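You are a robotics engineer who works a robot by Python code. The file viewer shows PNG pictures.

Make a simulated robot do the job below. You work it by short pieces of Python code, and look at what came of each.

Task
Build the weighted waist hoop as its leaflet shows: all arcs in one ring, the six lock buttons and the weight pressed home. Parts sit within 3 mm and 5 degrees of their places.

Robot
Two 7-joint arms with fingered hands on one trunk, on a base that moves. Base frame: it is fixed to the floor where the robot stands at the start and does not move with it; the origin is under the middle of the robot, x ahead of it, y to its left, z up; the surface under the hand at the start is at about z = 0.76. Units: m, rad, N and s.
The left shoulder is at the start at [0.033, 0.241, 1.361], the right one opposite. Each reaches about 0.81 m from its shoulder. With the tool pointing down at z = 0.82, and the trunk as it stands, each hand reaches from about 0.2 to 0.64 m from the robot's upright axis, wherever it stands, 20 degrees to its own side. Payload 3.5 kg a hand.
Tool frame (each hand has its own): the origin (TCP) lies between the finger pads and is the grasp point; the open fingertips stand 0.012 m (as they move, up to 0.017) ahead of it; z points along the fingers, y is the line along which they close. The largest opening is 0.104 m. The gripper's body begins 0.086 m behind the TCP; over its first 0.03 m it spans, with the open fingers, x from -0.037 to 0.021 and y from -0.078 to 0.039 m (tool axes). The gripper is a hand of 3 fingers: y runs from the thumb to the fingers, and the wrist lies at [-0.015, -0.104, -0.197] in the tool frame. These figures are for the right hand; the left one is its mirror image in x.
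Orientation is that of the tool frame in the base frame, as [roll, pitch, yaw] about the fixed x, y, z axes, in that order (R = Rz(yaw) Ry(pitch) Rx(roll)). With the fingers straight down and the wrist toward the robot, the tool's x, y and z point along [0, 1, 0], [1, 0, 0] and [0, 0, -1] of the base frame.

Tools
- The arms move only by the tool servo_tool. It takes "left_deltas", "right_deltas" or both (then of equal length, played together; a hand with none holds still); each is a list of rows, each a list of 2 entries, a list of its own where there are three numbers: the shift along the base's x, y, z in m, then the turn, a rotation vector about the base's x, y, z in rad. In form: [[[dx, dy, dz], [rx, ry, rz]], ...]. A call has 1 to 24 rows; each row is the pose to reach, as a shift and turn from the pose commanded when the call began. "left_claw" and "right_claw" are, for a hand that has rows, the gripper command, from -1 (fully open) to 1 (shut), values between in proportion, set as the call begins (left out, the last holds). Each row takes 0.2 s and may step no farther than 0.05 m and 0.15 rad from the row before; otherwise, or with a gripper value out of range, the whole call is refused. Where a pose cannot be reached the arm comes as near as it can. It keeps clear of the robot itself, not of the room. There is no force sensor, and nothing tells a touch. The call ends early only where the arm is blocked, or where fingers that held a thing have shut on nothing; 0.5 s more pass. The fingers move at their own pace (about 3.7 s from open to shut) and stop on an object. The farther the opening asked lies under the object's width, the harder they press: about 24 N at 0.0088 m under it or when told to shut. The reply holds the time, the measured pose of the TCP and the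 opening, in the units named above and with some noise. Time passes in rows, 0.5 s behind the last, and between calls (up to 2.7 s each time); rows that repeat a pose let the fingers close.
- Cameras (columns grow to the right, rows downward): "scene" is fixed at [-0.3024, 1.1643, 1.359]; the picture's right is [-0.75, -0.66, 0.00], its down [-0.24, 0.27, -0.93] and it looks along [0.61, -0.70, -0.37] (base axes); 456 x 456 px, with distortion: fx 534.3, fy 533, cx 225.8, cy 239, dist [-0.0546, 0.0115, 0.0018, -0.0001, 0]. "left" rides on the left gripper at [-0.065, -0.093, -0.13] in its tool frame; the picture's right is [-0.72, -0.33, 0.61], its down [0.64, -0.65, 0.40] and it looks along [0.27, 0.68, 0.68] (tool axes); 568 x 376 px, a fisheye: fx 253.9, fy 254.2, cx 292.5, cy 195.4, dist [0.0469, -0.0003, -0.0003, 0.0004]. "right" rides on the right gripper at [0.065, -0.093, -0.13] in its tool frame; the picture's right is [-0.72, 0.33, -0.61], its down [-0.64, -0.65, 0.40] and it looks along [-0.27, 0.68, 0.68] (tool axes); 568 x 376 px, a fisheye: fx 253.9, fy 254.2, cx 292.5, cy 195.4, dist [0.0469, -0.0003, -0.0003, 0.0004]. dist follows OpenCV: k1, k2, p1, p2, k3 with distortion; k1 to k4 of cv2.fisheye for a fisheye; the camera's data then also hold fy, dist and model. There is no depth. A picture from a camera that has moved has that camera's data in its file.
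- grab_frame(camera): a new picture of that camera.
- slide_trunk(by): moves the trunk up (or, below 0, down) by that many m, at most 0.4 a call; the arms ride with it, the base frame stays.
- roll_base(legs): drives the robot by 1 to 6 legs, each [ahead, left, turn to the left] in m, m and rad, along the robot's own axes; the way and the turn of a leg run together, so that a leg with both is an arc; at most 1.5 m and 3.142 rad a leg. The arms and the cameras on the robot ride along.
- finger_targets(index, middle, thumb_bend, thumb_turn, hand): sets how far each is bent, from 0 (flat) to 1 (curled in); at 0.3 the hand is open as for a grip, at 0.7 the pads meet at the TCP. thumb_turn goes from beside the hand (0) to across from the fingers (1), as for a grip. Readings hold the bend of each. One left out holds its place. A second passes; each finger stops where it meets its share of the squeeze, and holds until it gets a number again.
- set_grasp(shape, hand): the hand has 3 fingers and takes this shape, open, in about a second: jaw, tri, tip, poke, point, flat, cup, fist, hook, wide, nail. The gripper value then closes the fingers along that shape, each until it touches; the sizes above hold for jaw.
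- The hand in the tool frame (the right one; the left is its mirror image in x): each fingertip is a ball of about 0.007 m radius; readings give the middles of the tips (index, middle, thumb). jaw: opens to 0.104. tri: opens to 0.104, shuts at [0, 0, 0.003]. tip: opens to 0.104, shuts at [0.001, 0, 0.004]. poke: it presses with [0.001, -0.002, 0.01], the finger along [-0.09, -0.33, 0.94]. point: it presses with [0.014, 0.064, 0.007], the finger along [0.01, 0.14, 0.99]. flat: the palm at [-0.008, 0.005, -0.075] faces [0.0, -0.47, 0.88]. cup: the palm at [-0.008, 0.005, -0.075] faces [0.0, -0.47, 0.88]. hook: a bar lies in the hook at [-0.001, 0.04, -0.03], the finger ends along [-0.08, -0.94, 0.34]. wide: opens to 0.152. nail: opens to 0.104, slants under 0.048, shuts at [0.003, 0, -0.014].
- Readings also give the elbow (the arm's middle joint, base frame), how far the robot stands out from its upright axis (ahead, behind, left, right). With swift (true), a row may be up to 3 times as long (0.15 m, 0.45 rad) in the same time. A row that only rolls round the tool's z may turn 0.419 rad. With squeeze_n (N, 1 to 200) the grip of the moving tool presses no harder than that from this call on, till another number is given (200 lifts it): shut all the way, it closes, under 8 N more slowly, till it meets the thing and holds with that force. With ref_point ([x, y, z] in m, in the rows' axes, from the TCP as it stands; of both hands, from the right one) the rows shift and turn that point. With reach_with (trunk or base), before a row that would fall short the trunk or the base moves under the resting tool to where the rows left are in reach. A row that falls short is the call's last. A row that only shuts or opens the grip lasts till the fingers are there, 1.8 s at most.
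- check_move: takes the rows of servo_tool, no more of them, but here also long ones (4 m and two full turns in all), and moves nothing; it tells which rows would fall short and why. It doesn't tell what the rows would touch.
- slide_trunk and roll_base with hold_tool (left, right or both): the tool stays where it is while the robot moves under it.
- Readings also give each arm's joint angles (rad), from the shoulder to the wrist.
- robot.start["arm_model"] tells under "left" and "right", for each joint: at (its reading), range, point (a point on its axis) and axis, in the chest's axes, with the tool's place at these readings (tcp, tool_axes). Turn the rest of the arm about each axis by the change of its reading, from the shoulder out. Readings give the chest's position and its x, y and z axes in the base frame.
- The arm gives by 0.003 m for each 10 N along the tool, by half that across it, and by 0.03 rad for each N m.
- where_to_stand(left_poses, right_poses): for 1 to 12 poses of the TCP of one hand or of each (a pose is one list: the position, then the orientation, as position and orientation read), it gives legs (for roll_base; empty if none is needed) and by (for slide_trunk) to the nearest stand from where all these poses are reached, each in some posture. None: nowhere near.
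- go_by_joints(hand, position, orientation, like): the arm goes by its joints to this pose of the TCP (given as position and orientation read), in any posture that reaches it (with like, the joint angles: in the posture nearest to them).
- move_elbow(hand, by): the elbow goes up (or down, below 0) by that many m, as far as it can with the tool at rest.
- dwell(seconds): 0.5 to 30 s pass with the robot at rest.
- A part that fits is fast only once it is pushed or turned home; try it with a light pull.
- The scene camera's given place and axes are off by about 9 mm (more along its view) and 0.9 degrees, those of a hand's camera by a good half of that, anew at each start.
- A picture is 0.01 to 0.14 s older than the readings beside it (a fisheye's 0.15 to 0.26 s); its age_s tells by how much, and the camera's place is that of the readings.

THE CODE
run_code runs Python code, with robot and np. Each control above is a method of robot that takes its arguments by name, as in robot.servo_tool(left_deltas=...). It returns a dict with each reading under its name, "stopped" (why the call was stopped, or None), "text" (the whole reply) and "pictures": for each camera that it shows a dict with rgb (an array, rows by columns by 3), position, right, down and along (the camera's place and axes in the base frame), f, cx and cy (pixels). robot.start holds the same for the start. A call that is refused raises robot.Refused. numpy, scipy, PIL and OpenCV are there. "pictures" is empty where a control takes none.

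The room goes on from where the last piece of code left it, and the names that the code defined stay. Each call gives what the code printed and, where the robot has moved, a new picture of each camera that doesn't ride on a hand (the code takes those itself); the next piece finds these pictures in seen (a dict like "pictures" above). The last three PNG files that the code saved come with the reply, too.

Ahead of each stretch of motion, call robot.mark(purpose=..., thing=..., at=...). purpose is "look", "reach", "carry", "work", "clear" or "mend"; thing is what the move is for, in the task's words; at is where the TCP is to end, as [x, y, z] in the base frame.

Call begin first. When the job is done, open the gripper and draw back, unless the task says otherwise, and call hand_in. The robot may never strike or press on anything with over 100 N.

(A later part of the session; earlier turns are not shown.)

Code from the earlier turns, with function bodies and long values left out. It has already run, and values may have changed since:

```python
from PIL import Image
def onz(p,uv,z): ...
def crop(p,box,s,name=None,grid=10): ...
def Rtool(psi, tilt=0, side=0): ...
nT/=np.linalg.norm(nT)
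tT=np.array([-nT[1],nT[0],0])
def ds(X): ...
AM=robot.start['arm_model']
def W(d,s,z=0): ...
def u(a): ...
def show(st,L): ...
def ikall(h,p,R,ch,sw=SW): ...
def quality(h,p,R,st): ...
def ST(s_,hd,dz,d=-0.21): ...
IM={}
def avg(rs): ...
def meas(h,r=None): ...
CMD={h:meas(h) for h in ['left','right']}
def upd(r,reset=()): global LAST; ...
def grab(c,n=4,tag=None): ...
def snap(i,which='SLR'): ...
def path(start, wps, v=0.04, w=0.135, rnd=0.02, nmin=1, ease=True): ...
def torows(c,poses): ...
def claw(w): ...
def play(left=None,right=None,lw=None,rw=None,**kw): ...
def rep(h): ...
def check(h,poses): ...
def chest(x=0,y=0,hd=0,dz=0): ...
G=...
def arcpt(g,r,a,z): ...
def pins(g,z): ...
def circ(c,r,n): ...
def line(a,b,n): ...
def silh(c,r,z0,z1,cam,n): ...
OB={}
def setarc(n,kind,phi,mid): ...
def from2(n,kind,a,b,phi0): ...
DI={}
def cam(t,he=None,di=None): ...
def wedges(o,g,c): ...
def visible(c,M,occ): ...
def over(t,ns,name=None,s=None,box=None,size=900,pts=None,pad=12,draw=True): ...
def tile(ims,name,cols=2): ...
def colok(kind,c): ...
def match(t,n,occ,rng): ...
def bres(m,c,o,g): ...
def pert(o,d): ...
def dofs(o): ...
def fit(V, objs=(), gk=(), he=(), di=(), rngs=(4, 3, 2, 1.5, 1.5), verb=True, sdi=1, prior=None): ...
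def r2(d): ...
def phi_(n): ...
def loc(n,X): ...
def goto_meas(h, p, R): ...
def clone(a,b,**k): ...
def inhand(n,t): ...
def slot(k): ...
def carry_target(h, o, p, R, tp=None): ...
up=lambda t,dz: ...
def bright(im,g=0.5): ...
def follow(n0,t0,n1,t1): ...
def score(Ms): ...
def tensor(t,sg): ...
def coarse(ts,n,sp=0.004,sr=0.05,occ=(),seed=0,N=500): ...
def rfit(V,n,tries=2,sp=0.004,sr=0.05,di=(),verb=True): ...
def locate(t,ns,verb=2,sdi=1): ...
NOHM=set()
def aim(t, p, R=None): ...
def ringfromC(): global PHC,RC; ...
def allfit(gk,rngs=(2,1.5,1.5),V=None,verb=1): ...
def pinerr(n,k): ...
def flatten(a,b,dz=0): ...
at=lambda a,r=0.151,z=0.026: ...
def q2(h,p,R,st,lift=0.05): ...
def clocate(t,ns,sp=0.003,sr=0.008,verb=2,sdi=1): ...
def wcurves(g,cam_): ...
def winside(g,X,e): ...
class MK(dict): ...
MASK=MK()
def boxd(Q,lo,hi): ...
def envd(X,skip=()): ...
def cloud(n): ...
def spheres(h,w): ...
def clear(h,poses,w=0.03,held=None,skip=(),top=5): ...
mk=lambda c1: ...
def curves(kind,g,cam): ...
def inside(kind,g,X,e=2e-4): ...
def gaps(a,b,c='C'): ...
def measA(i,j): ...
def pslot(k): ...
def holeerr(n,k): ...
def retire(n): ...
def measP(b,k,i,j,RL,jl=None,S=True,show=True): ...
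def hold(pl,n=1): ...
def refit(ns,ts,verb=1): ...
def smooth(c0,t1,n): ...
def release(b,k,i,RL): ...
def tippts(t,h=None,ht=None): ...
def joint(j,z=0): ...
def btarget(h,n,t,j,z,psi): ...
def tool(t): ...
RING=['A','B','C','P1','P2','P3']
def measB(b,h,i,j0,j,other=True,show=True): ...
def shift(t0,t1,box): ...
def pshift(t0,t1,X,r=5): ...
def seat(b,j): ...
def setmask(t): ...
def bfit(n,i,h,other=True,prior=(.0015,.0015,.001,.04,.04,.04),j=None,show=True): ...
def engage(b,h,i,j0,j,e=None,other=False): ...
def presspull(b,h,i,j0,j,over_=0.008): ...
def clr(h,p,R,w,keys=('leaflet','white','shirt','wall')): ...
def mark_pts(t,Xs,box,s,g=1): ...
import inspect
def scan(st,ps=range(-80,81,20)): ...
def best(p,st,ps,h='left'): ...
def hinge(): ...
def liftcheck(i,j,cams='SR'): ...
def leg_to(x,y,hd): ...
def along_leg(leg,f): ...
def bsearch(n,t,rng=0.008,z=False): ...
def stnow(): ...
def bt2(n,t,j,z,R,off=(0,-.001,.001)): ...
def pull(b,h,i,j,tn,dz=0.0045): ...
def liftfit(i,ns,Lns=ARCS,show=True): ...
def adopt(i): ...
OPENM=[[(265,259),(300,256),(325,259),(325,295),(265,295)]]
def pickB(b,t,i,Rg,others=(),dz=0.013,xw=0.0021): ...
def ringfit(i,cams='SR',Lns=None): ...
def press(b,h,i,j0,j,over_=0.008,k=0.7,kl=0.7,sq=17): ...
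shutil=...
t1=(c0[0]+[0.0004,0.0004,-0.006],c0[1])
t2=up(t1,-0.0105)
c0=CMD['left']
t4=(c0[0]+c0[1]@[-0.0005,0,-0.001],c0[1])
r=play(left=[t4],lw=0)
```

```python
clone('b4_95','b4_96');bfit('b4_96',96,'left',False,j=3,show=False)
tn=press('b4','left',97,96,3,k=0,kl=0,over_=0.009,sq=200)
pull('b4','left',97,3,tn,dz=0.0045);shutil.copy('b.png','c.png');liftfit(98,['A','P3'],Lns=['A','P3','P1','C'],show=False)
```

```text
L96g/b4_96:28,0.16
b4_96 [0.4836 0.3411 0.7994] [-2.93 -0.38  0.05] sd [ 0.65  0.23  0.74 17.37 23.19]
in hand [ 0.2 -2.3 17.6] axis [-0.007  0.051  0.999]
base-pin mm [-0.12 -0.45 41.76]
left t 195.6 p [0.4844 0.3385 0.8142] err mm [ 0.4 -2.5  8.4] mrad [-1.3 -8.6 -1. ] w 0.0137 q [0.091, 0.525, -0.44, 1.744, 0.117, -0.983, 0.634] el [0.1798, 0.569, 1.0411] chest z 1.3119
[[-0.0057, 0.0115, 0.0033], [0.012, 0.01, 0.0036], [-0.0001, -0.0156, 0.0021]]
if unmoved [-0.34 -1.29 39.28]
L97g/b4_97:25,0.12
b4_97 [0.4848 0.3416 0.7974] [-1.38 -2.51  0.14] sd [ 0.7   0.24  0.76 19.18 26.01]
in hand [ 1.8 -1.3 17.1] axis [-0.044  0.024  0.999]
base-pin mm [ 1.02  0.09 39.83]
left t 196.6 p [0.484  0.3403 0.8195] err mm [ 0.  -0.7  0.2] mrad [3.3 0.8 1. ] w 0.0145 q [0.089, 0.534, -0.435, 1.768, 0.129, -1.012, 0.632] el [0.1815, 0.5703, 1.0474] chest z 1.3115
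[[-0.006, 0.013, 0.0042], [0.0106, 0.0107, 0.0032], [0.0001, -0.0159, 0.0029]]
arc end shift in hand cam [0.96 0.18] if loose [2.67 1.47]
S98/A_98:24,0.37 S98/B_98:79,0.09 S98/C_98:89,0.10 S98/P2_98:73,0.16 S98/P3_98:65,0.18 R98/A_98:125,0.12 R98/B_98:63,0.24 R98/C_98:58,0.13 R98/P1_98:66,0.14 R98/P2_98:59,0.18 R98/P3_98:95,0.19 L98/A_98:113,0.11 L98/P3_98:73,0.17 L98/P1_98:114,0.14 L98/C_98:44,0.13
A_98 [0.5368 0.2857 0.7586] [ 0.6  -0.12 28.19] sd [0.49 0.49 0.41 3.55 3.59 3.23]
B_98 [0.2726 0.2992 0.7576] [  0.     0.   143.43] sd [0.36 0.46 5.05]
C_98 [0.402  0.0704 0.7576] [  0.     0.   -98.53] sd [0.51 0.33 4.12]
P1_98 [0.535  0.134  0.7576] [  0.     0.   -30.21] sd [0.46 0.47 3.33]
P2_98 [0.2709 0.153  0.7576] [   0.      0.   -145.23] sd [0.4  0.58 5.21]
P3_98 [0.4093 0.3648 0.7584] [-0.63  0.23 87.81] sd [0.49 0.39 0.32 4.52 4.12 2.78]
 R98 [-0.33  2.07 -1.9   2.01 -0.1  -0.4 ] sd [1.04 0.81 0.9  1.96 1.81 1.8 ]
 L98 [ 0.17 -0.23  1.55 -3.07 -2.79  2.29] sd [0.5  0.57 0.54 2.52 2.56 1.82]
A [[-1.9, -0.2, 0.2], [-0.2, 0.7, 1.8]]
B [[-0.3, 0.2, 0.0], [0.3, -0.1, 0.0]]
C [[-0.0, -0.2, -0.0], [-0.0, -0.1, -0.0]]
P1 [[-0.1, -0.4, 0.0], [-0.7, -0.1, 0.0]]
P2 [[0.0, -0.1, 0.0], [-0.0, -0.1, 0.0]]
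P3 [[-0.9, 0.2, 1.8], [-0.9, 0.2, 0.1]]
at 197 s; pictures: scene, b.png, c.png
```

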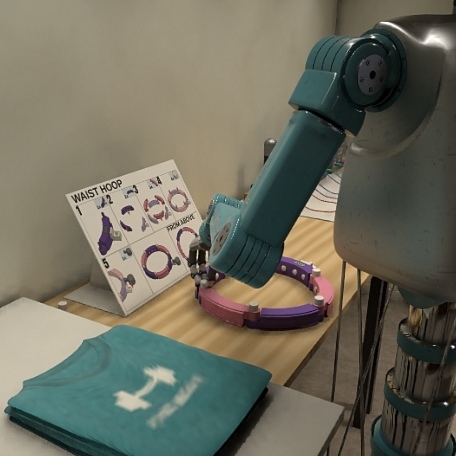

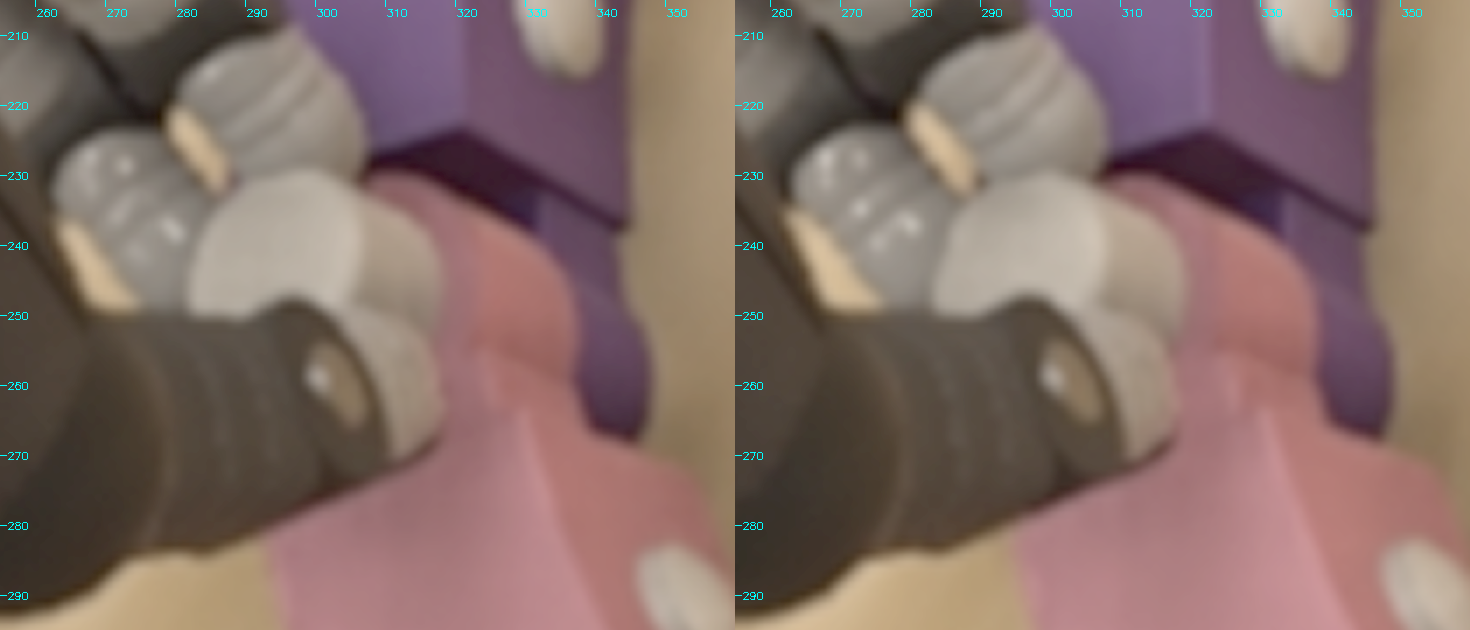

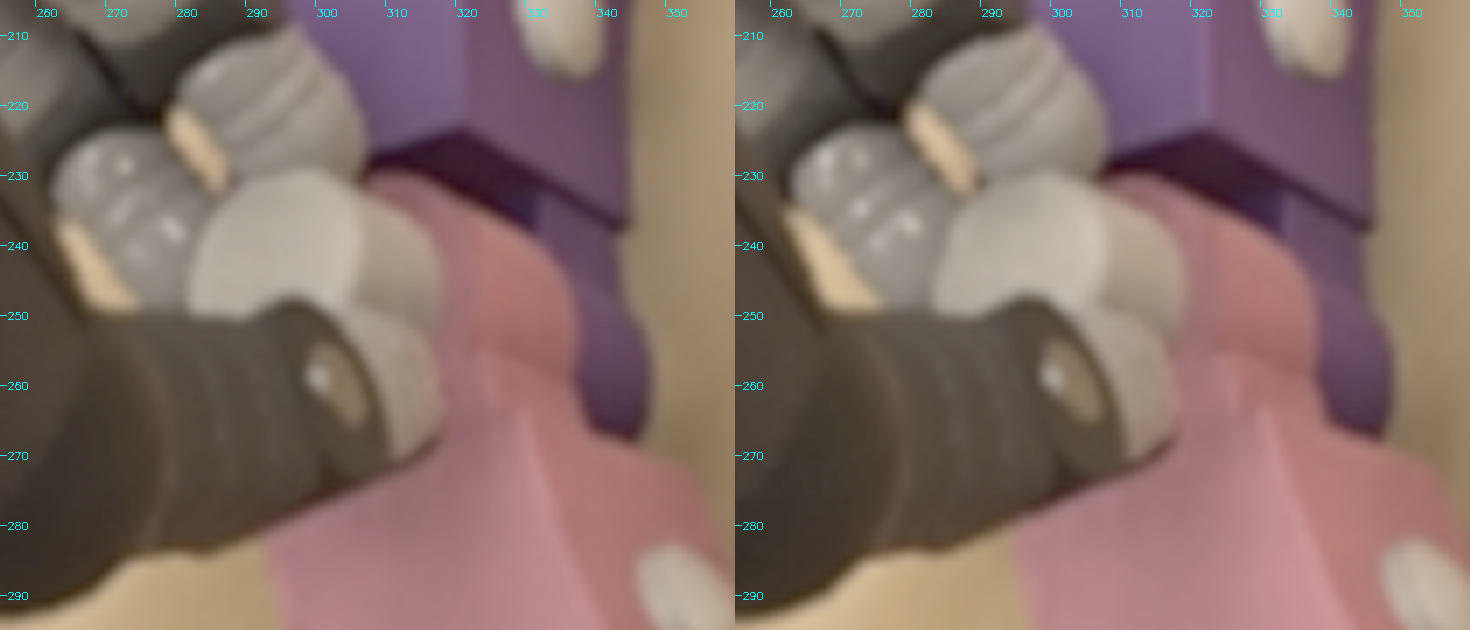

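```python
adopt(98);print(stnow(),ds([*stnow()[:2],0]))
Rg5=Rtool(-36,0,10);g5=OB['b5']['p']+[0,0,.0125]-Rg5@[0.002,-0.002,0.0035];print(g5,ds(g5))
for dz in (0,.015,.03,.05,.08,.12):print(dz,' '.join('%.3f%s'%((lambda x:(x[0],x[1][:2]))(clr('left',g5+[0,0,dz]+s_*tT,Rg5,0.034))) for s_ in (0,.005,.01,.02,.03,.04)))
pre=g5-0.16*nT+0.02*tT+[0,0,.11]
for dz in (-.05,-.1,-.15,-.18,-.2,-.22):
    s_=stnow()[:3]+(dz,);print(dz,[round(quality('left',p,R,s_)[0],2) for p,R in [(pre,Rg5),(g5+.015*tT+[0,0,.07]-.03*nT,Rg5),(g5+[0,0,.03],Rg5),(g5,Rg5),(joint(2,.06),Rtool(-25))]],round(quality('right',*CMD['right'],s_)[0],2))
print(quality('left',g5,Rg5,stnow()[:3]+(-.2,)))
```

```text
hinge angles [np.float64(8.3), np.float64(-1.6), np.float64(-0.4), np.float64(-4.4), np.float64(11.3), np.float64(-13.3)]
centre [0.4043 0.2178] radii [137.7 157.7 150.7 147.5 147.9 160.7]
(-0.0081, 0.2244, np.float64(-18.04817054662093), -0.050799999999999956) [-0.209  0.221  0.   ]
[0.7067 0.5831 0.7732] [0.564 0.427 0.773]
0 0.019wa 0.019wa 0.019wh 0.009wh -0.001wh -0.010wh
0.015 0.019wa 0.019wa 0.019wa 0.015wh 0.005wh -0.005wh
0.03 0.019wa 0.019wa 0.019wa 0.016wh 0.006wh -0.002wh
0.05 0.018le 0.019wa 0.019wa 0.019wa 0.019wa 0.017wh
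0.08 0.008le 0.011le 0.015le 0.019wa 0.019wa 0.019wa
0.12 -0.005le 0.000le 0.005le 0.014le 0.019wa 0.019wa
-0.05 [np.float64(0.94), np.float64(0.17), np.float64(-0.2), np.float64(-0.28), np.float64(0.91)] 0.06
-0.1 [np.float64(0.78), np.float64(0.62), np.float64(-0.05), np.float64(-0.11), np.float64(1.0)] -0.09
-0.15 [np.float64(0.66), np.float64(0.84), np.float64(0.45), np.float64(0.25), np.float64(0.82)] -0.22
-0.18 [np.float64(0.6), np.float64(0.94), np.float64(0.63), np.float64(0.51), np.float64(0.73)] -0.28
-0.2 [np.float64(0.57), np.float64(1.0), np.float64(0.71), np.float64(0.62), np.float64(0.68)] -0.31
-0.22 [np.float64(0.54), np.float64(1.04), np.float64(0.79), np.float64(0.71), np.float64(0.63)] -0.33
(np.float64(0.6196661484939536), array([ 0.7504,  0.8401, -0.2649,  0.8697,  1.1717, -0.9247, -0.8489]))
at 197 s; pictures: none, as the robot has not moved
```

```python
print('white corner',ds(onz(cam('L73'),[180,122],0.795)),ds(onz(cam('L64'),[242,122.5],0.795)))
c0=up(tn,0.0015)
pl=path(c0,[up(c0,0.035)+(0.025,),(pre,Rg5)])
m=clear('left',pl[1:],w=.034);r=check('left',pl);print(len(pl))
if 'every row is in reach' in r['text'] and m>0.012:
    robot.mark(purpose='clear',thing='lock button',at=up(c0,0.035)[0].tolist())
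    r=play(left=[c0]);r=play(left=[c0],lw=0.034);seat('b4',3)
    robot.mark(purpose='reach',thing='lock button',at=g5.tolist())
    r=play(left=pl);snap(99,'SR');ringfit(99)
    r=upd(robot.slide_trunk(by=-0.145,hold_tool='left'),['left','right']);print(r['text'][:1300])
    snap(100,'SLR');tile([IM[t]['rgb'] for t in('L100','R100')],'a.png')
```

```text
white corner [0.881 0.621 0.795] [0.629 0.489 0.795]
clearance [('A', (0.026, 0, 2)), ('P3', (0.03, 0, 2)), ('leaflet', (0.057, 6, 1)), ('white', (0.08, 8, 2)), ('shirt', (0.082, 8, 2))]
every row is in reach
left fingertips at the last pose, as now bent (base frame): [[0.553, 0.557, 0.879], [0.561, 0.572, 0.883], [0.533, 0.579, 0.881]]
10
left t 197.1 p [0.4835 0.3417 0.8168] err mm [-0.5  0.7  0.5] mrad [ 0.8 -0.8 -1. ] w 0.0139 q [0.089, 0.532, -0.436, 1.759, 0.127, -1.004, 0.632] el [0.1797, 0.5682, 1.0466] chest z 1.3116
left t 198.3 p [0.4835 0.3414 0.8172] err mm [-0.5  0.4  0.9] mrad [ 0.8 -0.8 -1. ] w 0.033 q [0.091, 0.532, -0.436, 1.761, 0.127, -1.005, 0.63] el [0.1797, 0.5682, 1.0466] chest z 1.3116
left t 200.7 p [0.5467 0.569  0.8847] err mm [ 0.7 -1.1  1.5] mrad [-4.   2.2  0.4] w 0.034 q [0.045, 1.243, -0.421, 1.578, 1.14, -0.499, -0.176] el [0.2175, 0.7021, 1.2009] chest z 1.3112
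R99/B:61,0.23 R99/b1:46,0.24
A [0.5367 0.2857 0.7576] [ 0.    0.   27.59]
B [0.2724 0.2991 0.7576] [  0.    0.  143.5]
C [0.4016 0.0707 0.7576] [  0.    0.  -98.7]
P1 [0.5343 0.1346 0.7576] [  0.     0.   -29.79]
P2 [0.2708 0.1532 0.7576] [   0.      0.   -145.22]
P3 [0.4091 0.3653 0.7576] [ 0.    0.   88.07]
b1 [0.4788 0.0789 0.7978] [0. 0. 0.]
b2 [0.3297 0.1019 0.7978] [0. 0. 0.]
b6 [0.2437 0.2262 0.7978] [0. 0. 0.]
b3 [0.3337 0.3475 0.7978] [0. 0. 0.]
b4 [0.4835 0.3427 0.7978] [0. 0. 0.]
hinge angles [np.float64(8.9), np.float64(-2.6), np.float64(0.5), np.float64(-4.6), np.float64(11.3), np.float64(-13.5)]
centre [0.4041 0.218 ] radii [137.5 157.8 149.9 148.4 147.6 160.4]
t: 203.6
left_position: [0.5462, 0.569, 0.8846]
left_orientation: [3.141, -0.173, 0.94]
left_width: 0.034
left_shape: jaw
left_bend: [0.57, 0.57, 0.57, 1.0]
left_fingertips: [[-0.0053, 0.0244, 0.0044], [0.0099, 0.024, 0.0037], [0.0003, -0.0245, 0.0027]]
left_joint angles: [0.024, 2.021, -0.576, 1.963, 1.323, -0.117, 0.278]
left_elbow: [0.2623, 0.683, 1.2754]
right_position: [0.1605, -0.0905, 0.7816]
right_orientation: [-3.126, -0.016, 1.991]
right_width: 0.04
right_shape: jaw
right_bend: [0.55, 0.54, 0.54, 1.0]
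right_fingertips: [[0.0061, 0.027, 0.0037], [-0.0116, 0.0281, 0.0035], [-0.0001, -0.0274, 0.0032]]
right_joint angles: [-0.689, 1.025, 0.096, 2.508, 0.714, -0.805, -0.009]
right_elbow: [-0.1822, -0.2434, 1.0411]
trunk travel left (down, up): [-0.261, 0.493]
robot x, y, heading: [-0.0082, 0.2244, -0.315]
stands out: [0.485, 0.24, 0.59, 0.577]
chest position: [0.0464, 0.2085, 1.1674]
chest axes: [[0.9392, -0.3033, -0.1607], [0.3073, 0.9516, 0.0], [0.153, -0.0494, 0.987]]
at 204 s; pictures: scene, a.png
```

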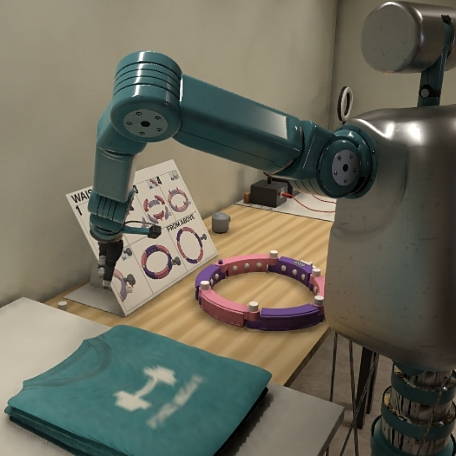

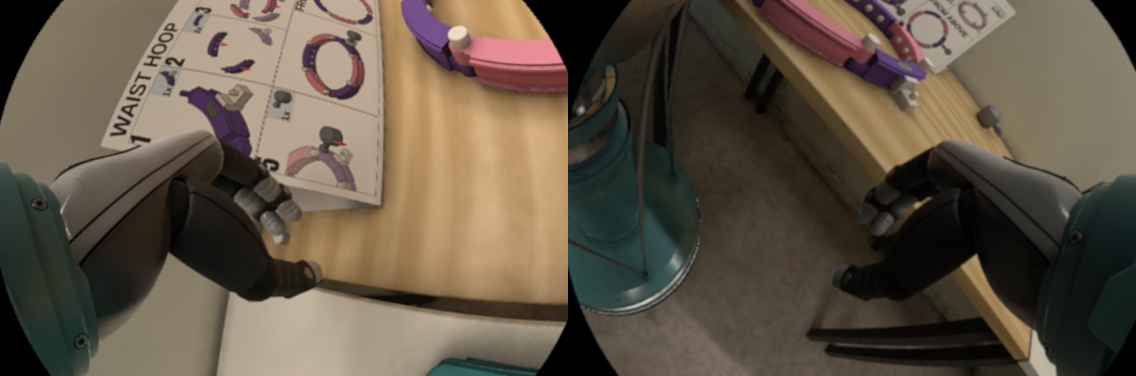

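```python
clocate('L100',['A','P3','b4','b5'],verb=2,sdi=2);c=cam('L100');print(tool('L100')[0]-CMD['left'][0])
print('white back edge',[ds(onz(c,q,0.795)) for q in([228,305],[218,365])],'side',[ds(onz(c,q,0.795)) for q in([340,292],[450,309])],'leaflet',ds(onz(c,[381,207],G['zT'])))
c0=CMD['left'];hv=aim('L100',g5+0.004*tT+[0,0,.03],Rg5)
pl=path(c0,[(g5+.018*tT+[0,0,.075]-.04*nT,Rg5,0.035),hv+(0.022,)])
m=clear('left',pl,w=.034);r=check('left',pl+[(g5,Rg5)]);print(len(pl))
if 'every row is in reach' in r['text'] and m>0.012:
    r=play(left=hold(pl));snap(101,'LS')
    clocate('L101',['b5'],verb=2,sdi=1.5);print(tool('L101')[0]-meas('left')[0],tool('L101')[0]-CMD['left'][0])
    Image.fromarray(IM['L101']['rgb']).resize((1136,752),Image.LANCZOS).save('a.png');tile([over('L101',['b5'],size=600),crop(IM['S101'],[30,170,160,330],4)],'b.png')
```

```text
L100/A:56,0.24 L100/P3:57,0.10 L100/b4:50,0.18 L100/b5:41,0.09
 L100 [-0.65  0.64  0.82 -0.98 -0.85  3.04] sd [1.   0.54 0.35 1.42 2.92 1.58]
[ 0.0005 -0.0003  0.0006]
white back edge [array([0.629, 0.549, 0.795]), array([0.632, 0.653, 0.795])] side [array([0.426, 0.484, 0.795]), array([0.321, 0.482, 0.795])] leaflet [0.413 0.39  0.758]
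clearance [('leaflet', (-0.002, 3, 7)), ('wall', (0.02, 8, 6)), ('b5', (0.021, 8, 0)), ('white', (0.031, 7, 2)), ('shirt', (0.087, 0, 2))]
every row is in reach
left fingertips at the last pose, as now bent (base frame): [[0.723, 0.564, 0.768], [0.732, 0.578, 0.771], [0.686, 0.598, 0.77]]
9
at 204 s; pictures: scene
```

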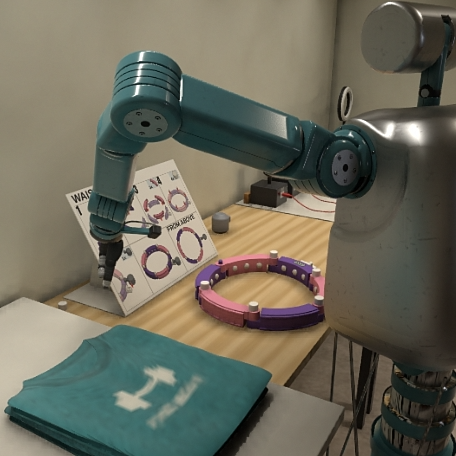

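```python
import itertools
src=inspect.getsource(envd).replace('[-0.125,0.49,0]','[-0.125,0.485,0]');exec(src)
def pmin(pl,w=.034): return min(clr('left',p,R,w,keys=('leaflet','white','shirt'))[0] for p,R in pl)
res=[]
for d1,s1,z1,d2,s2,z2 in itertools.product((.11,),(.045,.06),(.09,),(.02,0),(.035,.05,.06),(.06,.07)):
    wp=[(g5+s1*tT+[0,0,z1]-d1*nT,Rg5,0.035),(g5+s2*tT+[0,0,z2]-d2*nT,Rg5,0.03),hv+(0.02,)]
    pl=path(c0,wp);dense=path(c0,[w_[:2]+(0.008,) for w_ in wp]);res.append((round(pmin(pl),3),round(pmin(dense),3),d1,s1,z1,d2,s2,z2))
for x in sorted(res)[::-1][:8]:print(x)
S_=spheres('left',.034);print(np.round(np.c_[[ds(x) for x in S_[:,:3]@Rg5.T+g5],S_[:,3]],3))
```

```text
(0.022, 0.022, 0.11, 0.06, 0.09, 0.02, 0.035, 0.07)
(0.022, 0.022, 0.11, 0.06, 0.09, 0, 0.035, 0.07)
(0.02, 0.018, 0.11, 0.045, 0.09, 0, 0.035, 0.07)
(0.019, 0.019, 0.11, 0.06, 0.09, 0.02, 0.035, 0.06)
(0.019, 0.019, 0.11, 0.06, 0.09, 0, 0.035, 0.06)
(0.019, 0.019, 0.11, 0.045, 0.09, 0, 0.035, 0.06)
(0.018, 0.018, 0.11, 0.06, 0.09, 0.02, 0.05, 0.07)
(0.018, 0.018, 0.11, 0.06, 0.09, 0, 0.05, 0.07)
[[0.577 0.405 0.768 0.008]
 [0.589 0.416 0.771 0.008]
 [0.548 0.446 0.77  0.009]
 [0.582 0.393 0.794 0.011]
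 [0.596 0.406 0.797 0.011]
 [0.582 0.384 0.819 0.013]
 [0.598 0.398 0.823 0.013]
 [0.58  0.394 0.851 0.026]
 [0.562 0.412 0.868 0.028]
 [0.536 0.442 0.883 0.035]
 [0.539 0.449 0.798 0.013]
 [0.533 0.446 0.832 0.021]
 [0.517 0.465 0.914 0.042]
 [0.48  0.491 0.97  0.06 ]
 [0.43  0.44  0.897 0.032]]
at 204 s; pictures: none, as the robot has not moved
```

```python
Image.fromarray(bright(crop(IM['S72'],[50,235,140,325],10),.8)).save('a.png');c=cam('S72')
print([ds(onz(c,q,G['zT']+.002)) for q in([90,283],[112,292],[64,295],[121,315])])
Image.fromarray(bright(crop(IM['L100'],[230,160,400,260],6),.6)).save('b.png')
```

```text
[array([0.602, 0.299, 0.76 ]), array([0.52 , 0.309, 0.76 ]), array([0.609, 0.382, 0.76 ]), array([0.426, 0.387, 0.76 ])]
at 204 s; pictures: a.png, b.png
```

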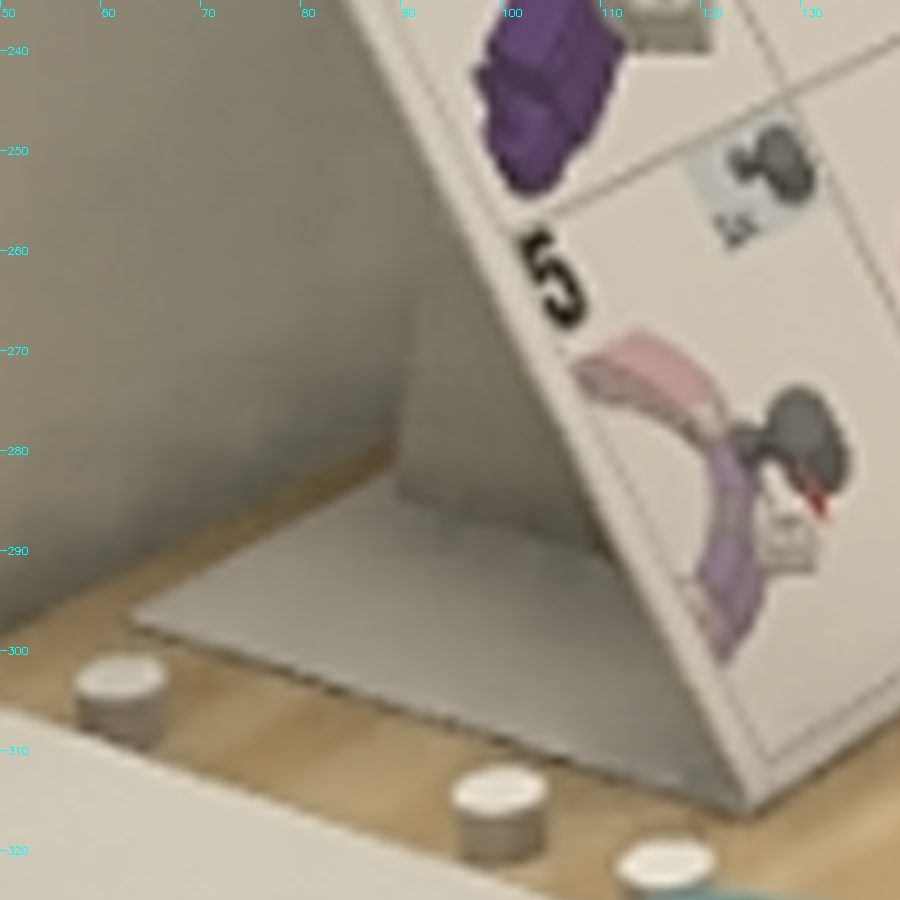

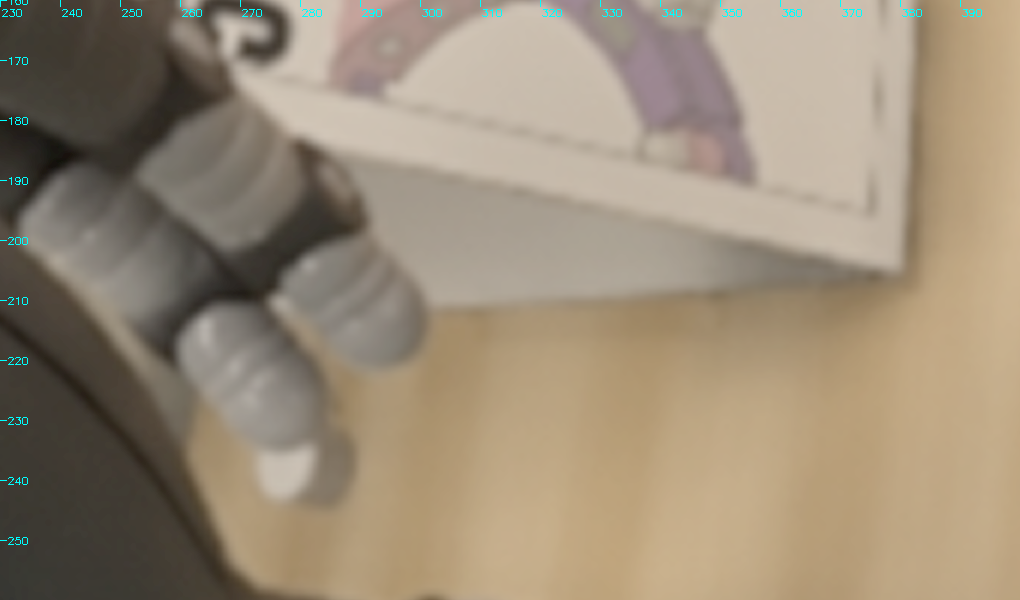

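```python
Rg5b=Rtool(-36,0,7);g5=OB['b5']['p']+[0,0,.0122]-Rg5b@[0.002,-0.002,0.0035]
hv=aim('L100',g5+0.004*tT+[0,0,.03],Rg5b)
WP5=[(g5+.06*tT+[0,0,.09]-.11*nT,Rg5,0.035),(g5+.035*tT+[0,0,.07]-.015*nT,Rg5,0.03)]
pl=path(c0,WP5+[hv+(0.02,)])
m=clear('left',pl+[(g5,Rg5b)],w=.034,skip=('b5',));r=check('left',pl+[(g5,Rg5b)]);print(len(pl))
if 'every row is in reach' in r['text'] and m>0.012:
    r=play(left=hold(pl));snap(101,'LS')
    clocate('L101',['b5'],verb=2,sdi=1.5);print(tool('L101')[0]-meas('left')[0],tool('L101')[0]-CMD['left'][0])
    Image.fromarray(IM['L101']['rgb']).resize((1136,752),Image.LANCZOS).save('a.png');tile([over('L101',['b5'],size=600),crop(IM['S101'],[30,170,160,330],4)],'b.png')
```

```text
clearance [('wall', (0.017, 10, 6)), ('white', (0.022, 7, 2)), ('leaflet', (0.024, 4, 7)), ('shirt', (0.083, 0, 2)), ('P3', (0.218, 0, 0))]
every row is in reach
left fingertips at the last pose, as now bent (base frame): [[0.723, 0.564, 0.768], [0.732, 0.578, 0.77], [0.686, 0.598, 0.77]]
10
left t 206.4 p [0.7054 0.5866 0.802 ] err mm [-0.1 -0.8 -0.4] mrad [ 4.6 -0.2 -1.2] w 0.034 q [0.808, 0.951, -0.428, 0.923, 1.339, -0.939, -0.784] el [0.3384, 0.6199, 1.0318] chest z 1.1669
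L101/b5:40,0.15
 L101 [-0.47  1.01  0.79 -3.23 -2.    0.74] sd [0.95 0.99 1.2  5.06 4.98 6.58]
[0.0013 0.0013 0.0001] [ 0.0012  0.0005 -0.0003]
at 206 s; pictures: scene, a.png, b.png
```

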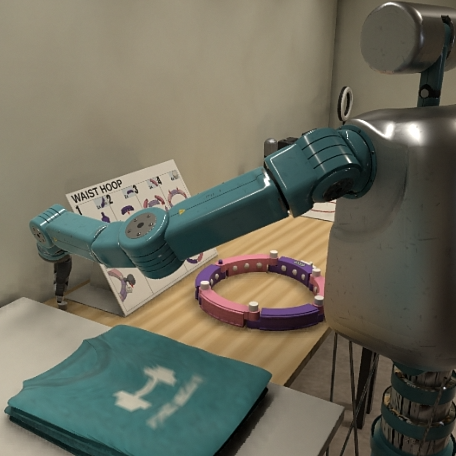

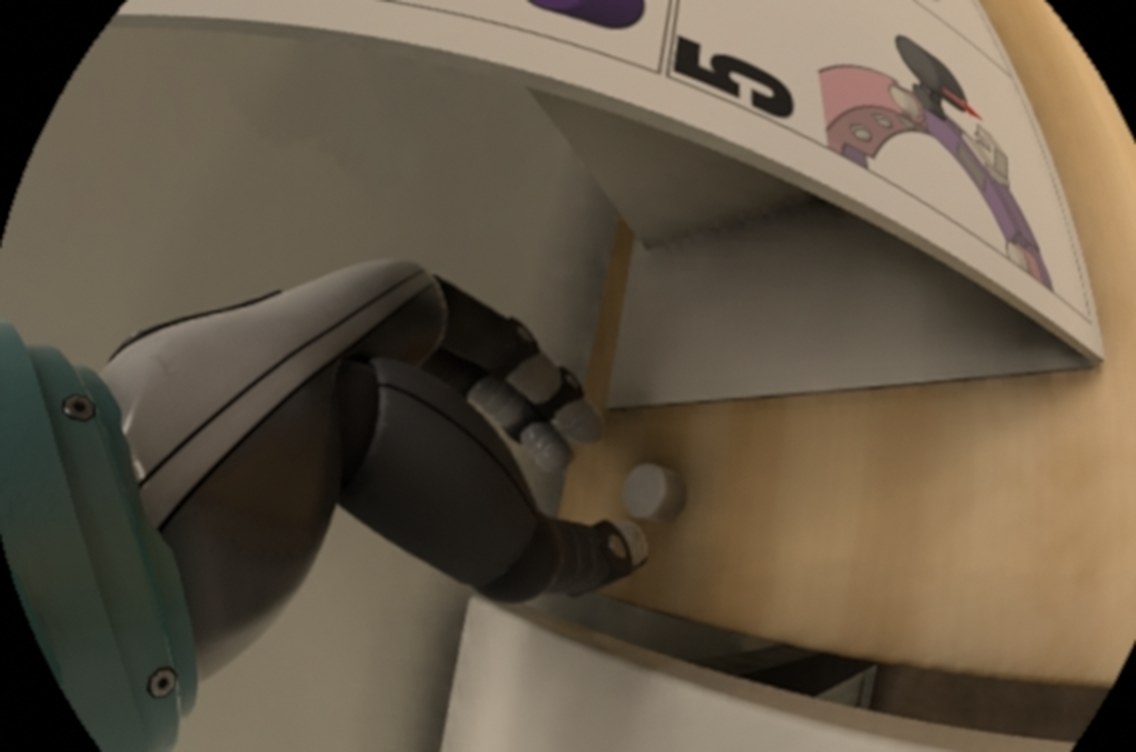

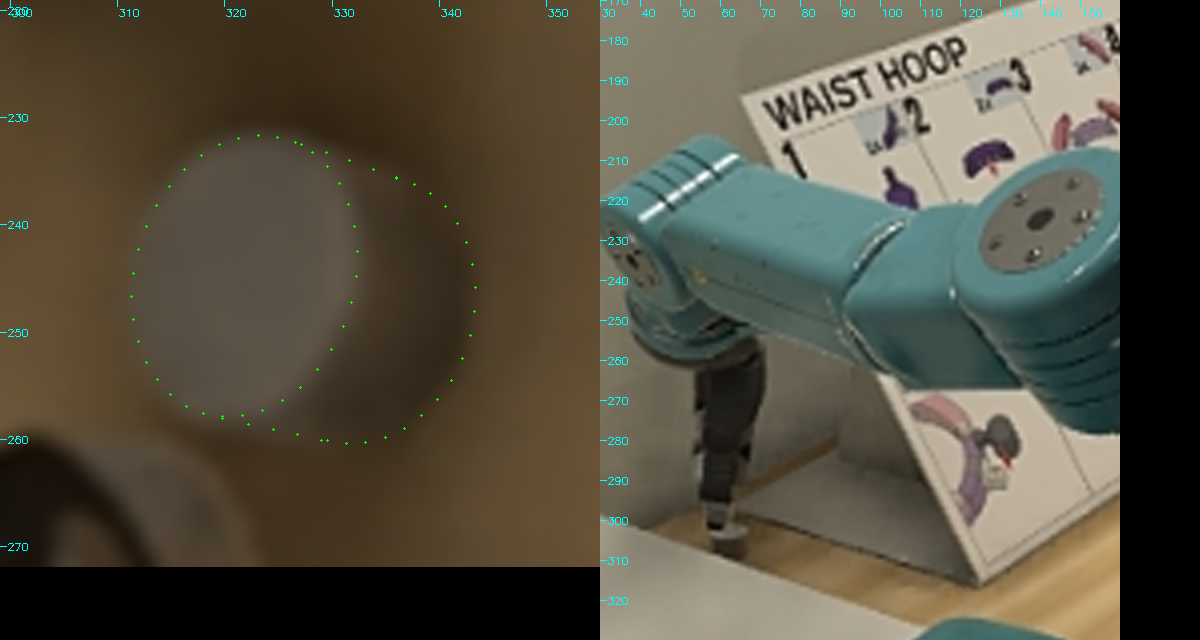

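```python
tg=aim('L101',g5,Rg5b);r=play(left=path(CMD['left'],[tg+(0.018,)])+[tg]);print(r['left_fingertips'])
n='L102';grab('left',10,n);NOHM.add(n);MASK[n]=OPENM;DI[n]=DI['L101'].copy();IM[n]['f32']=IM[n]['f32']*2;clocate(n,['b5'],verb=2,sdi=1)
p_,R_=tool(n);e=R_.T@(OB['b5']['p']+[0,0,.0122]-p_);print('grip point in hand',np.round(e*1e3,1),p_-meas('left')[0])
Image.fromarray(bright(over(n,['b5'],size=700,pad=25),.5)).save('a.png')
```

```text
left t 207.4 p [0.7053 0.5803 0.7723] err mm [-0.3 -2.5 -1. ] mrad [ 3.6  1.8 -0. ] w 0.034 q [0.801, 0.895, -0.426, 0.848, 1.339, -0.888, -0.843] el [0.3402, 0.6058, 1.0184] chest z 1.1669
[[-0.0053, 0.0244, 0.0044], [0.0099, 0.024, 0.0037], [0.0003, -0.0245, 0.0027]]
L102/b5:37,0.25
 L102 [-1.43  1.04  0.08 -3.84 -6.07  1.95] sd [0.61 0.63 0.81 3.52 3.51 4.43]
grip point in hand [ 1.1 -2.   5.2] [0.0019 0.0034 0.0025]
at 207 s; pictures: scene, a.png
```

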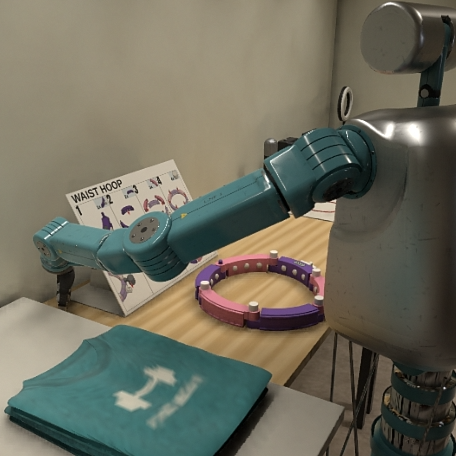

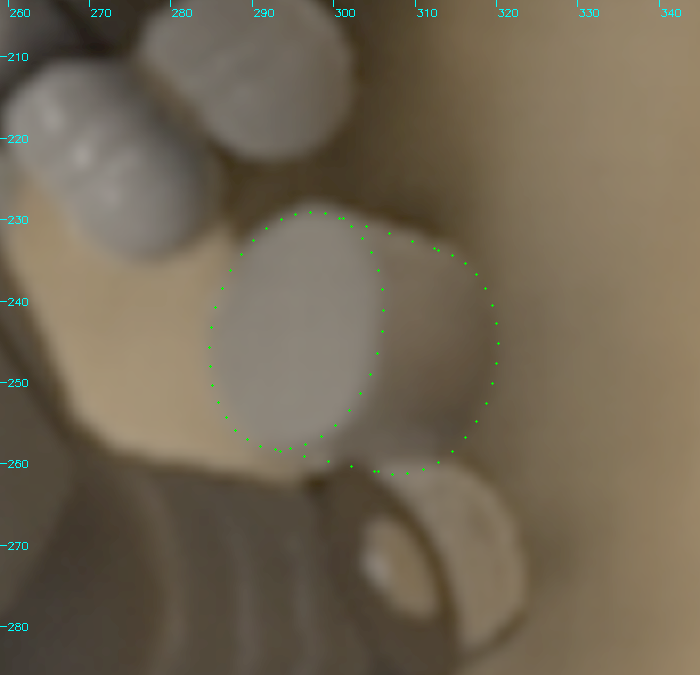

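```python
r=play(left=[CMD['left']],lw=0,squeeze_n=15);print(r['left_fingertips'],r['left_width'])
n='L103';grab('left',10,n);setmask(n);DI[n]=(DI['L102']+DI['L101'])/2
clone('b5','b5_103');bsearch('b5_103',n,0.005);OB['b5_103']['flat']=False;bfit('b5_103',103,'left',False);print(OB['b5_103']['p']-OB['b5']['p'],tool(n)[0]-meas('left')[0])
```

```text
left t 209.2 p [0.7052 0.5807 0.7725] err mm [-0.4 -2.1 -0.8] mrad [ 5.2  0.6 -0. ] w 0.014 q [0.799, 0.897, -0.426, 0.85, 1.339, -0.888, -0.841] el [0.3402, 0.6058, 1.0184] chest z 1.1669
[[-0.0073, 0.0129, 0.0046], [0.0113, 0.0139, 0.0037], [-0.0009, -0.0157, 0.0027]] 0.014
L103g/b5_103:24,0.20
b5_103 [0.7096 0.5875 0.7576] [-2.78  2.08 -0.04] sd [ 0.87  0.21  0.78 23.46 23.12]
in hand [ 2.5  0.1 17. ] axis [0.036 0.049 0.998]
[0.003  0.0011 0.    ] [0.0015 0.0031 0.0017]
at 209 s; pictures: scene, a.png
```

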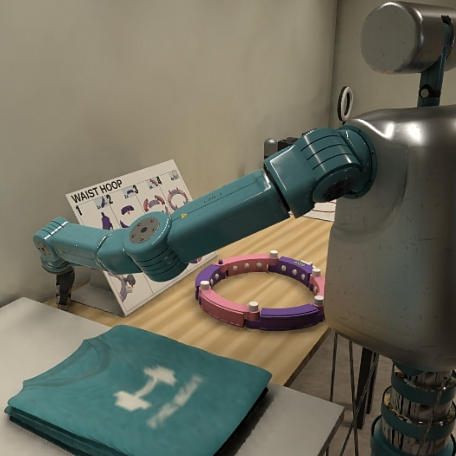

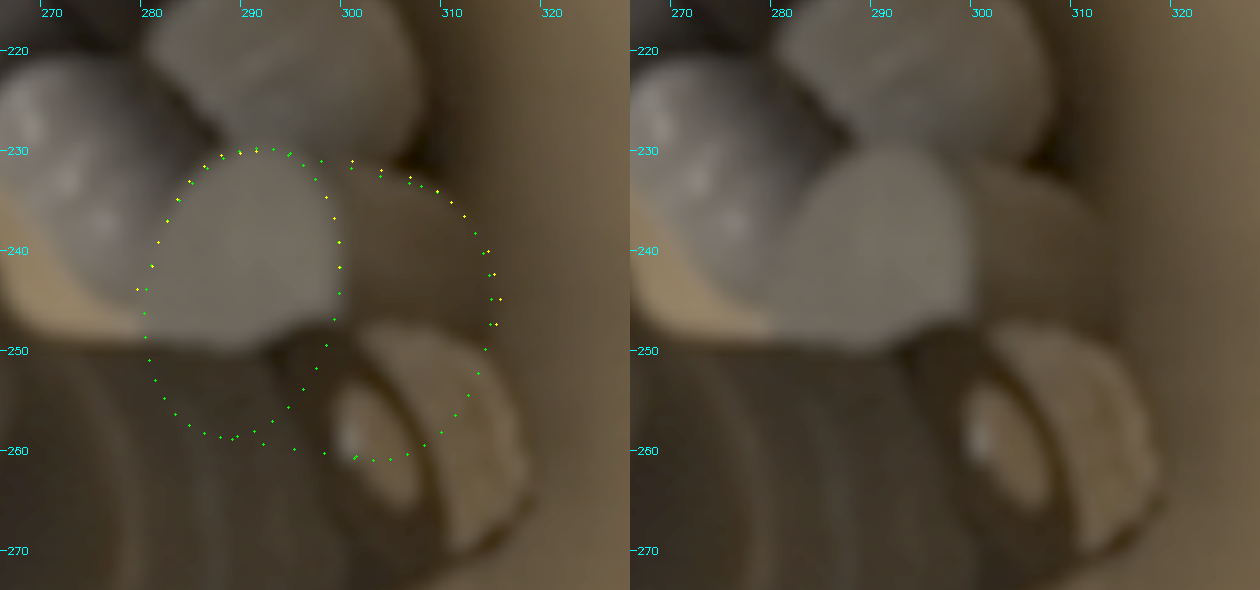

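```python
retire('b5')
print(' '.join('%d:%.2f'%(a,q2('left',joint(2,.053),Rtool(a,0,9),stnow(),.02)) for a in range(-50,21,10)))
t1=bt2('b5_103','L103',2,0.057,Rtool(-15,0,9),off=(0.0005,-.0005,0.0005));c0=CMD['left']
pl=path(c0,[(hv[0]+[0,0,.003],c0[1],0.02),WP5[1][:2]+(0.022,),WP5[0][:2]+(0.03,),(pre-0.025*nT-[0,0,.015],Rg5,0.033),(t1[0]+[-.01,.02,0.028],t1[1]),t1+(0.018,)])
m=clear('left',pl,w=.014,held=('b5_103','L103'));r=check('left',pl);print(len(pl))
if 'every row is in reach' in r['text'] and m>0 and pmin(pl,.014)>0.015:
    robot.mark(purpose='carry',thing='lock button',at=t1[0].tolist())
    r=play(left=hold(pl));print(r['left_fingertips'])
    grab('left',10,'L104');snap(104,'RS')
    measB('b5','left',104,103,2,other=False)
    Image.fromarray(bright(over('L104',RING,box=[160,0,560,376]),.6)).save('b.png')
```

```text
-50:0.68 -40:0.66 -30:0.66 -20:0.69 -10:0.66 0:0.55 10:0.54 20:0.47
clearance [('A', (0.009, 22, 48)), ('P1', (0.016, 22, 35)), ('wall', (0.022, 0, 7)), ('leaflet', (0.024, 5, 7)), ('white', (0.027, 3, 38))]
every row is in reach
left fingertips at the last pose, as now bent (base frame): [[0.562, 0.195, 0.825], [0.568, 0.212, 0.828], [0.537, 0.208, 0.827]]
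23
left t 214.5 p [0.5511 0.2041 0.8298] err mm [-0.7 -1.1 -0.7] mrad [2.5 2.  0.4] w 0.0138 q [0.745, 0.332, -0.742, 1.827, 0.087, -1.665, 0.716] el [0.3333, 0.4496, 0.9295] chest z 1.1674
[[-0.0045, 0.0122, 0.004], [0.0112, 0.0129, 0.0039], [-0.0007, -0.0164, 0.0029]]
if unmoved [-0.55  0.85 57.43]
L104g/b5_104:26,0.16
b5_104 [0.5528 0.211  0.8153] [ 0.22 -0.65 20.74] sd [ 0.76  0.35  0.73 18.43 24.65]
in hand [ 2.9 -0.4 16.8] axis [-0.009 -0.008  1.   ]
base-pin mm [-0.94  1.4  57.73]
at 214 s; pictures: scene, a.png, b.png
```

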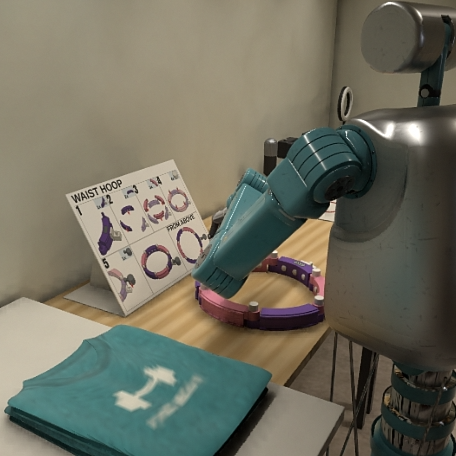

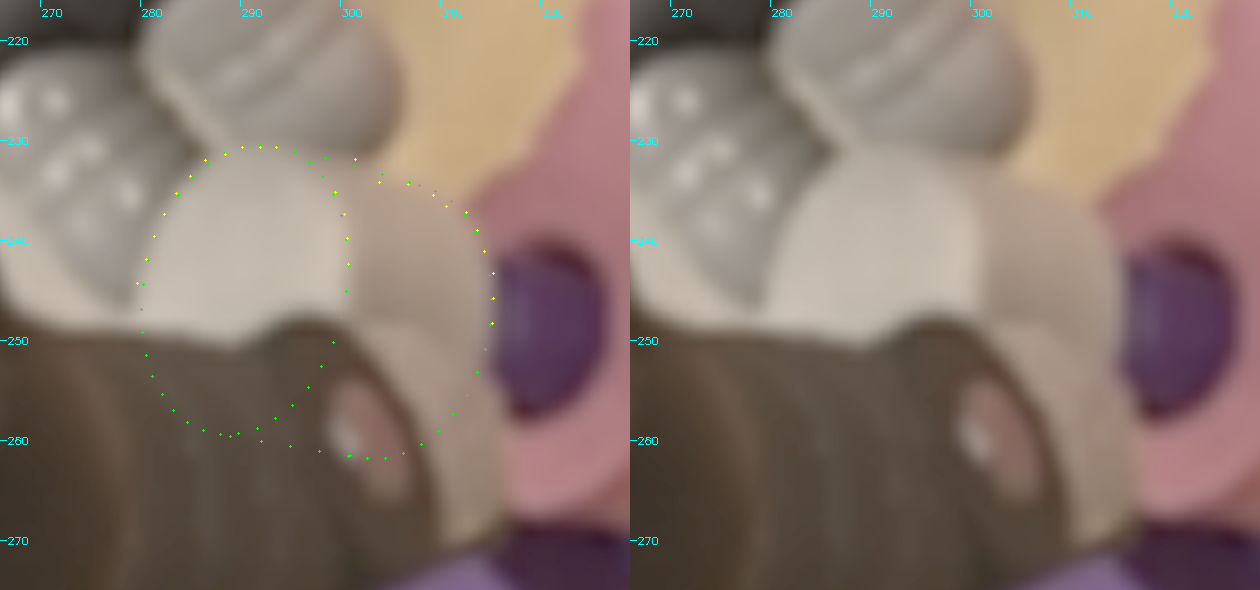

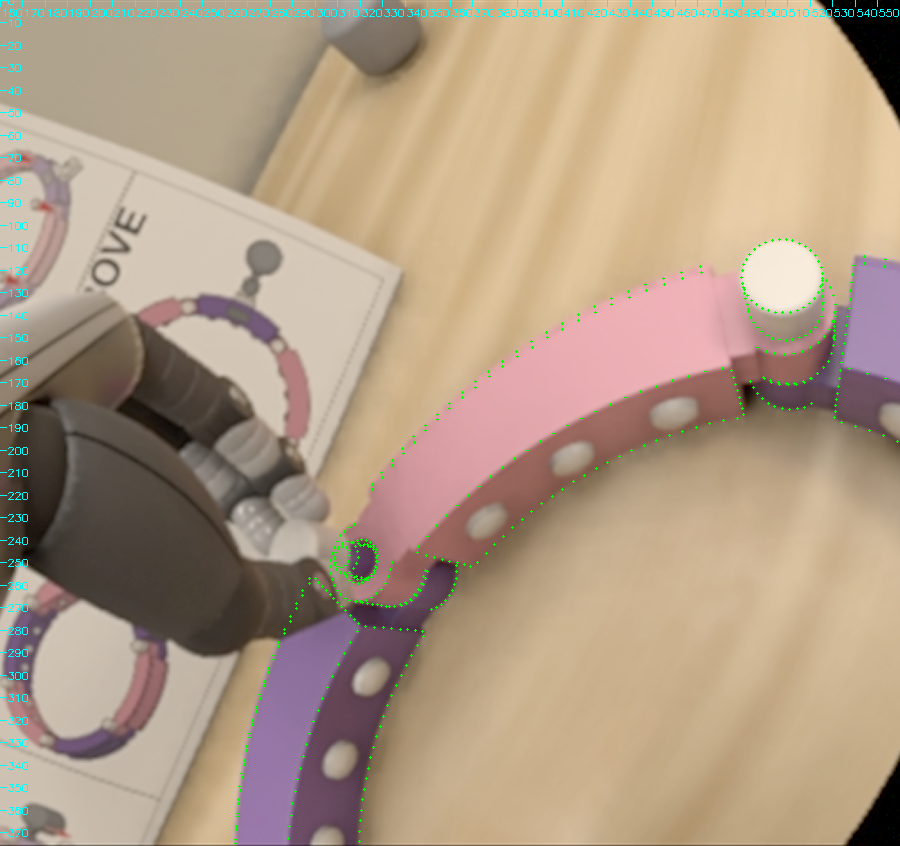

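```python
print(AM['left']['range'].tolist())
engage('b5','left',105,104,2,e=[-0.0008,0.0010,0.0577])
```

```text
[[-1.15192, 2.96706], [-0.40143, 2.56563], [-2.56563, 2.56563], [0.03491, 2.51327], [-2.86234, 2.86234], [-2.00713, 2.00713], [-3.00197, 3.00197]]
left t 215.8 p [0.552  0.2032 0.8188] err mm [-0.6 -1.   2. ] mrad [ 0.8 -0.6 -0.1] w 0.0138 q [0.73, 0.33, -0.749, 1.801, 0.073, -1.628, 0.723] el [0.3286, 0.4532, 0.9304] chest z 1.1675
[[-0.0045, 0.0122, 0.004], [0.0094, 0.013, 0.0036], [-0.0007, -0.0164, 0.0029]]
if unmoved [ 1.4  -0.98 44.86]
L105g/b5_105:24,0.14
b5_105 [0.5555 0.2093 0.8029] [ 2.4  -4.21 20.63] sd [ 0.79  0.35  0.75 18.42 25.7 ]
in hand [ 3.8 -0.3 16.5] axis [-0.054 -0.065  0.996]
base-pin mm [ 1.73 -0.26 45.32]
at 216 s; pictures: scene, a.png
```

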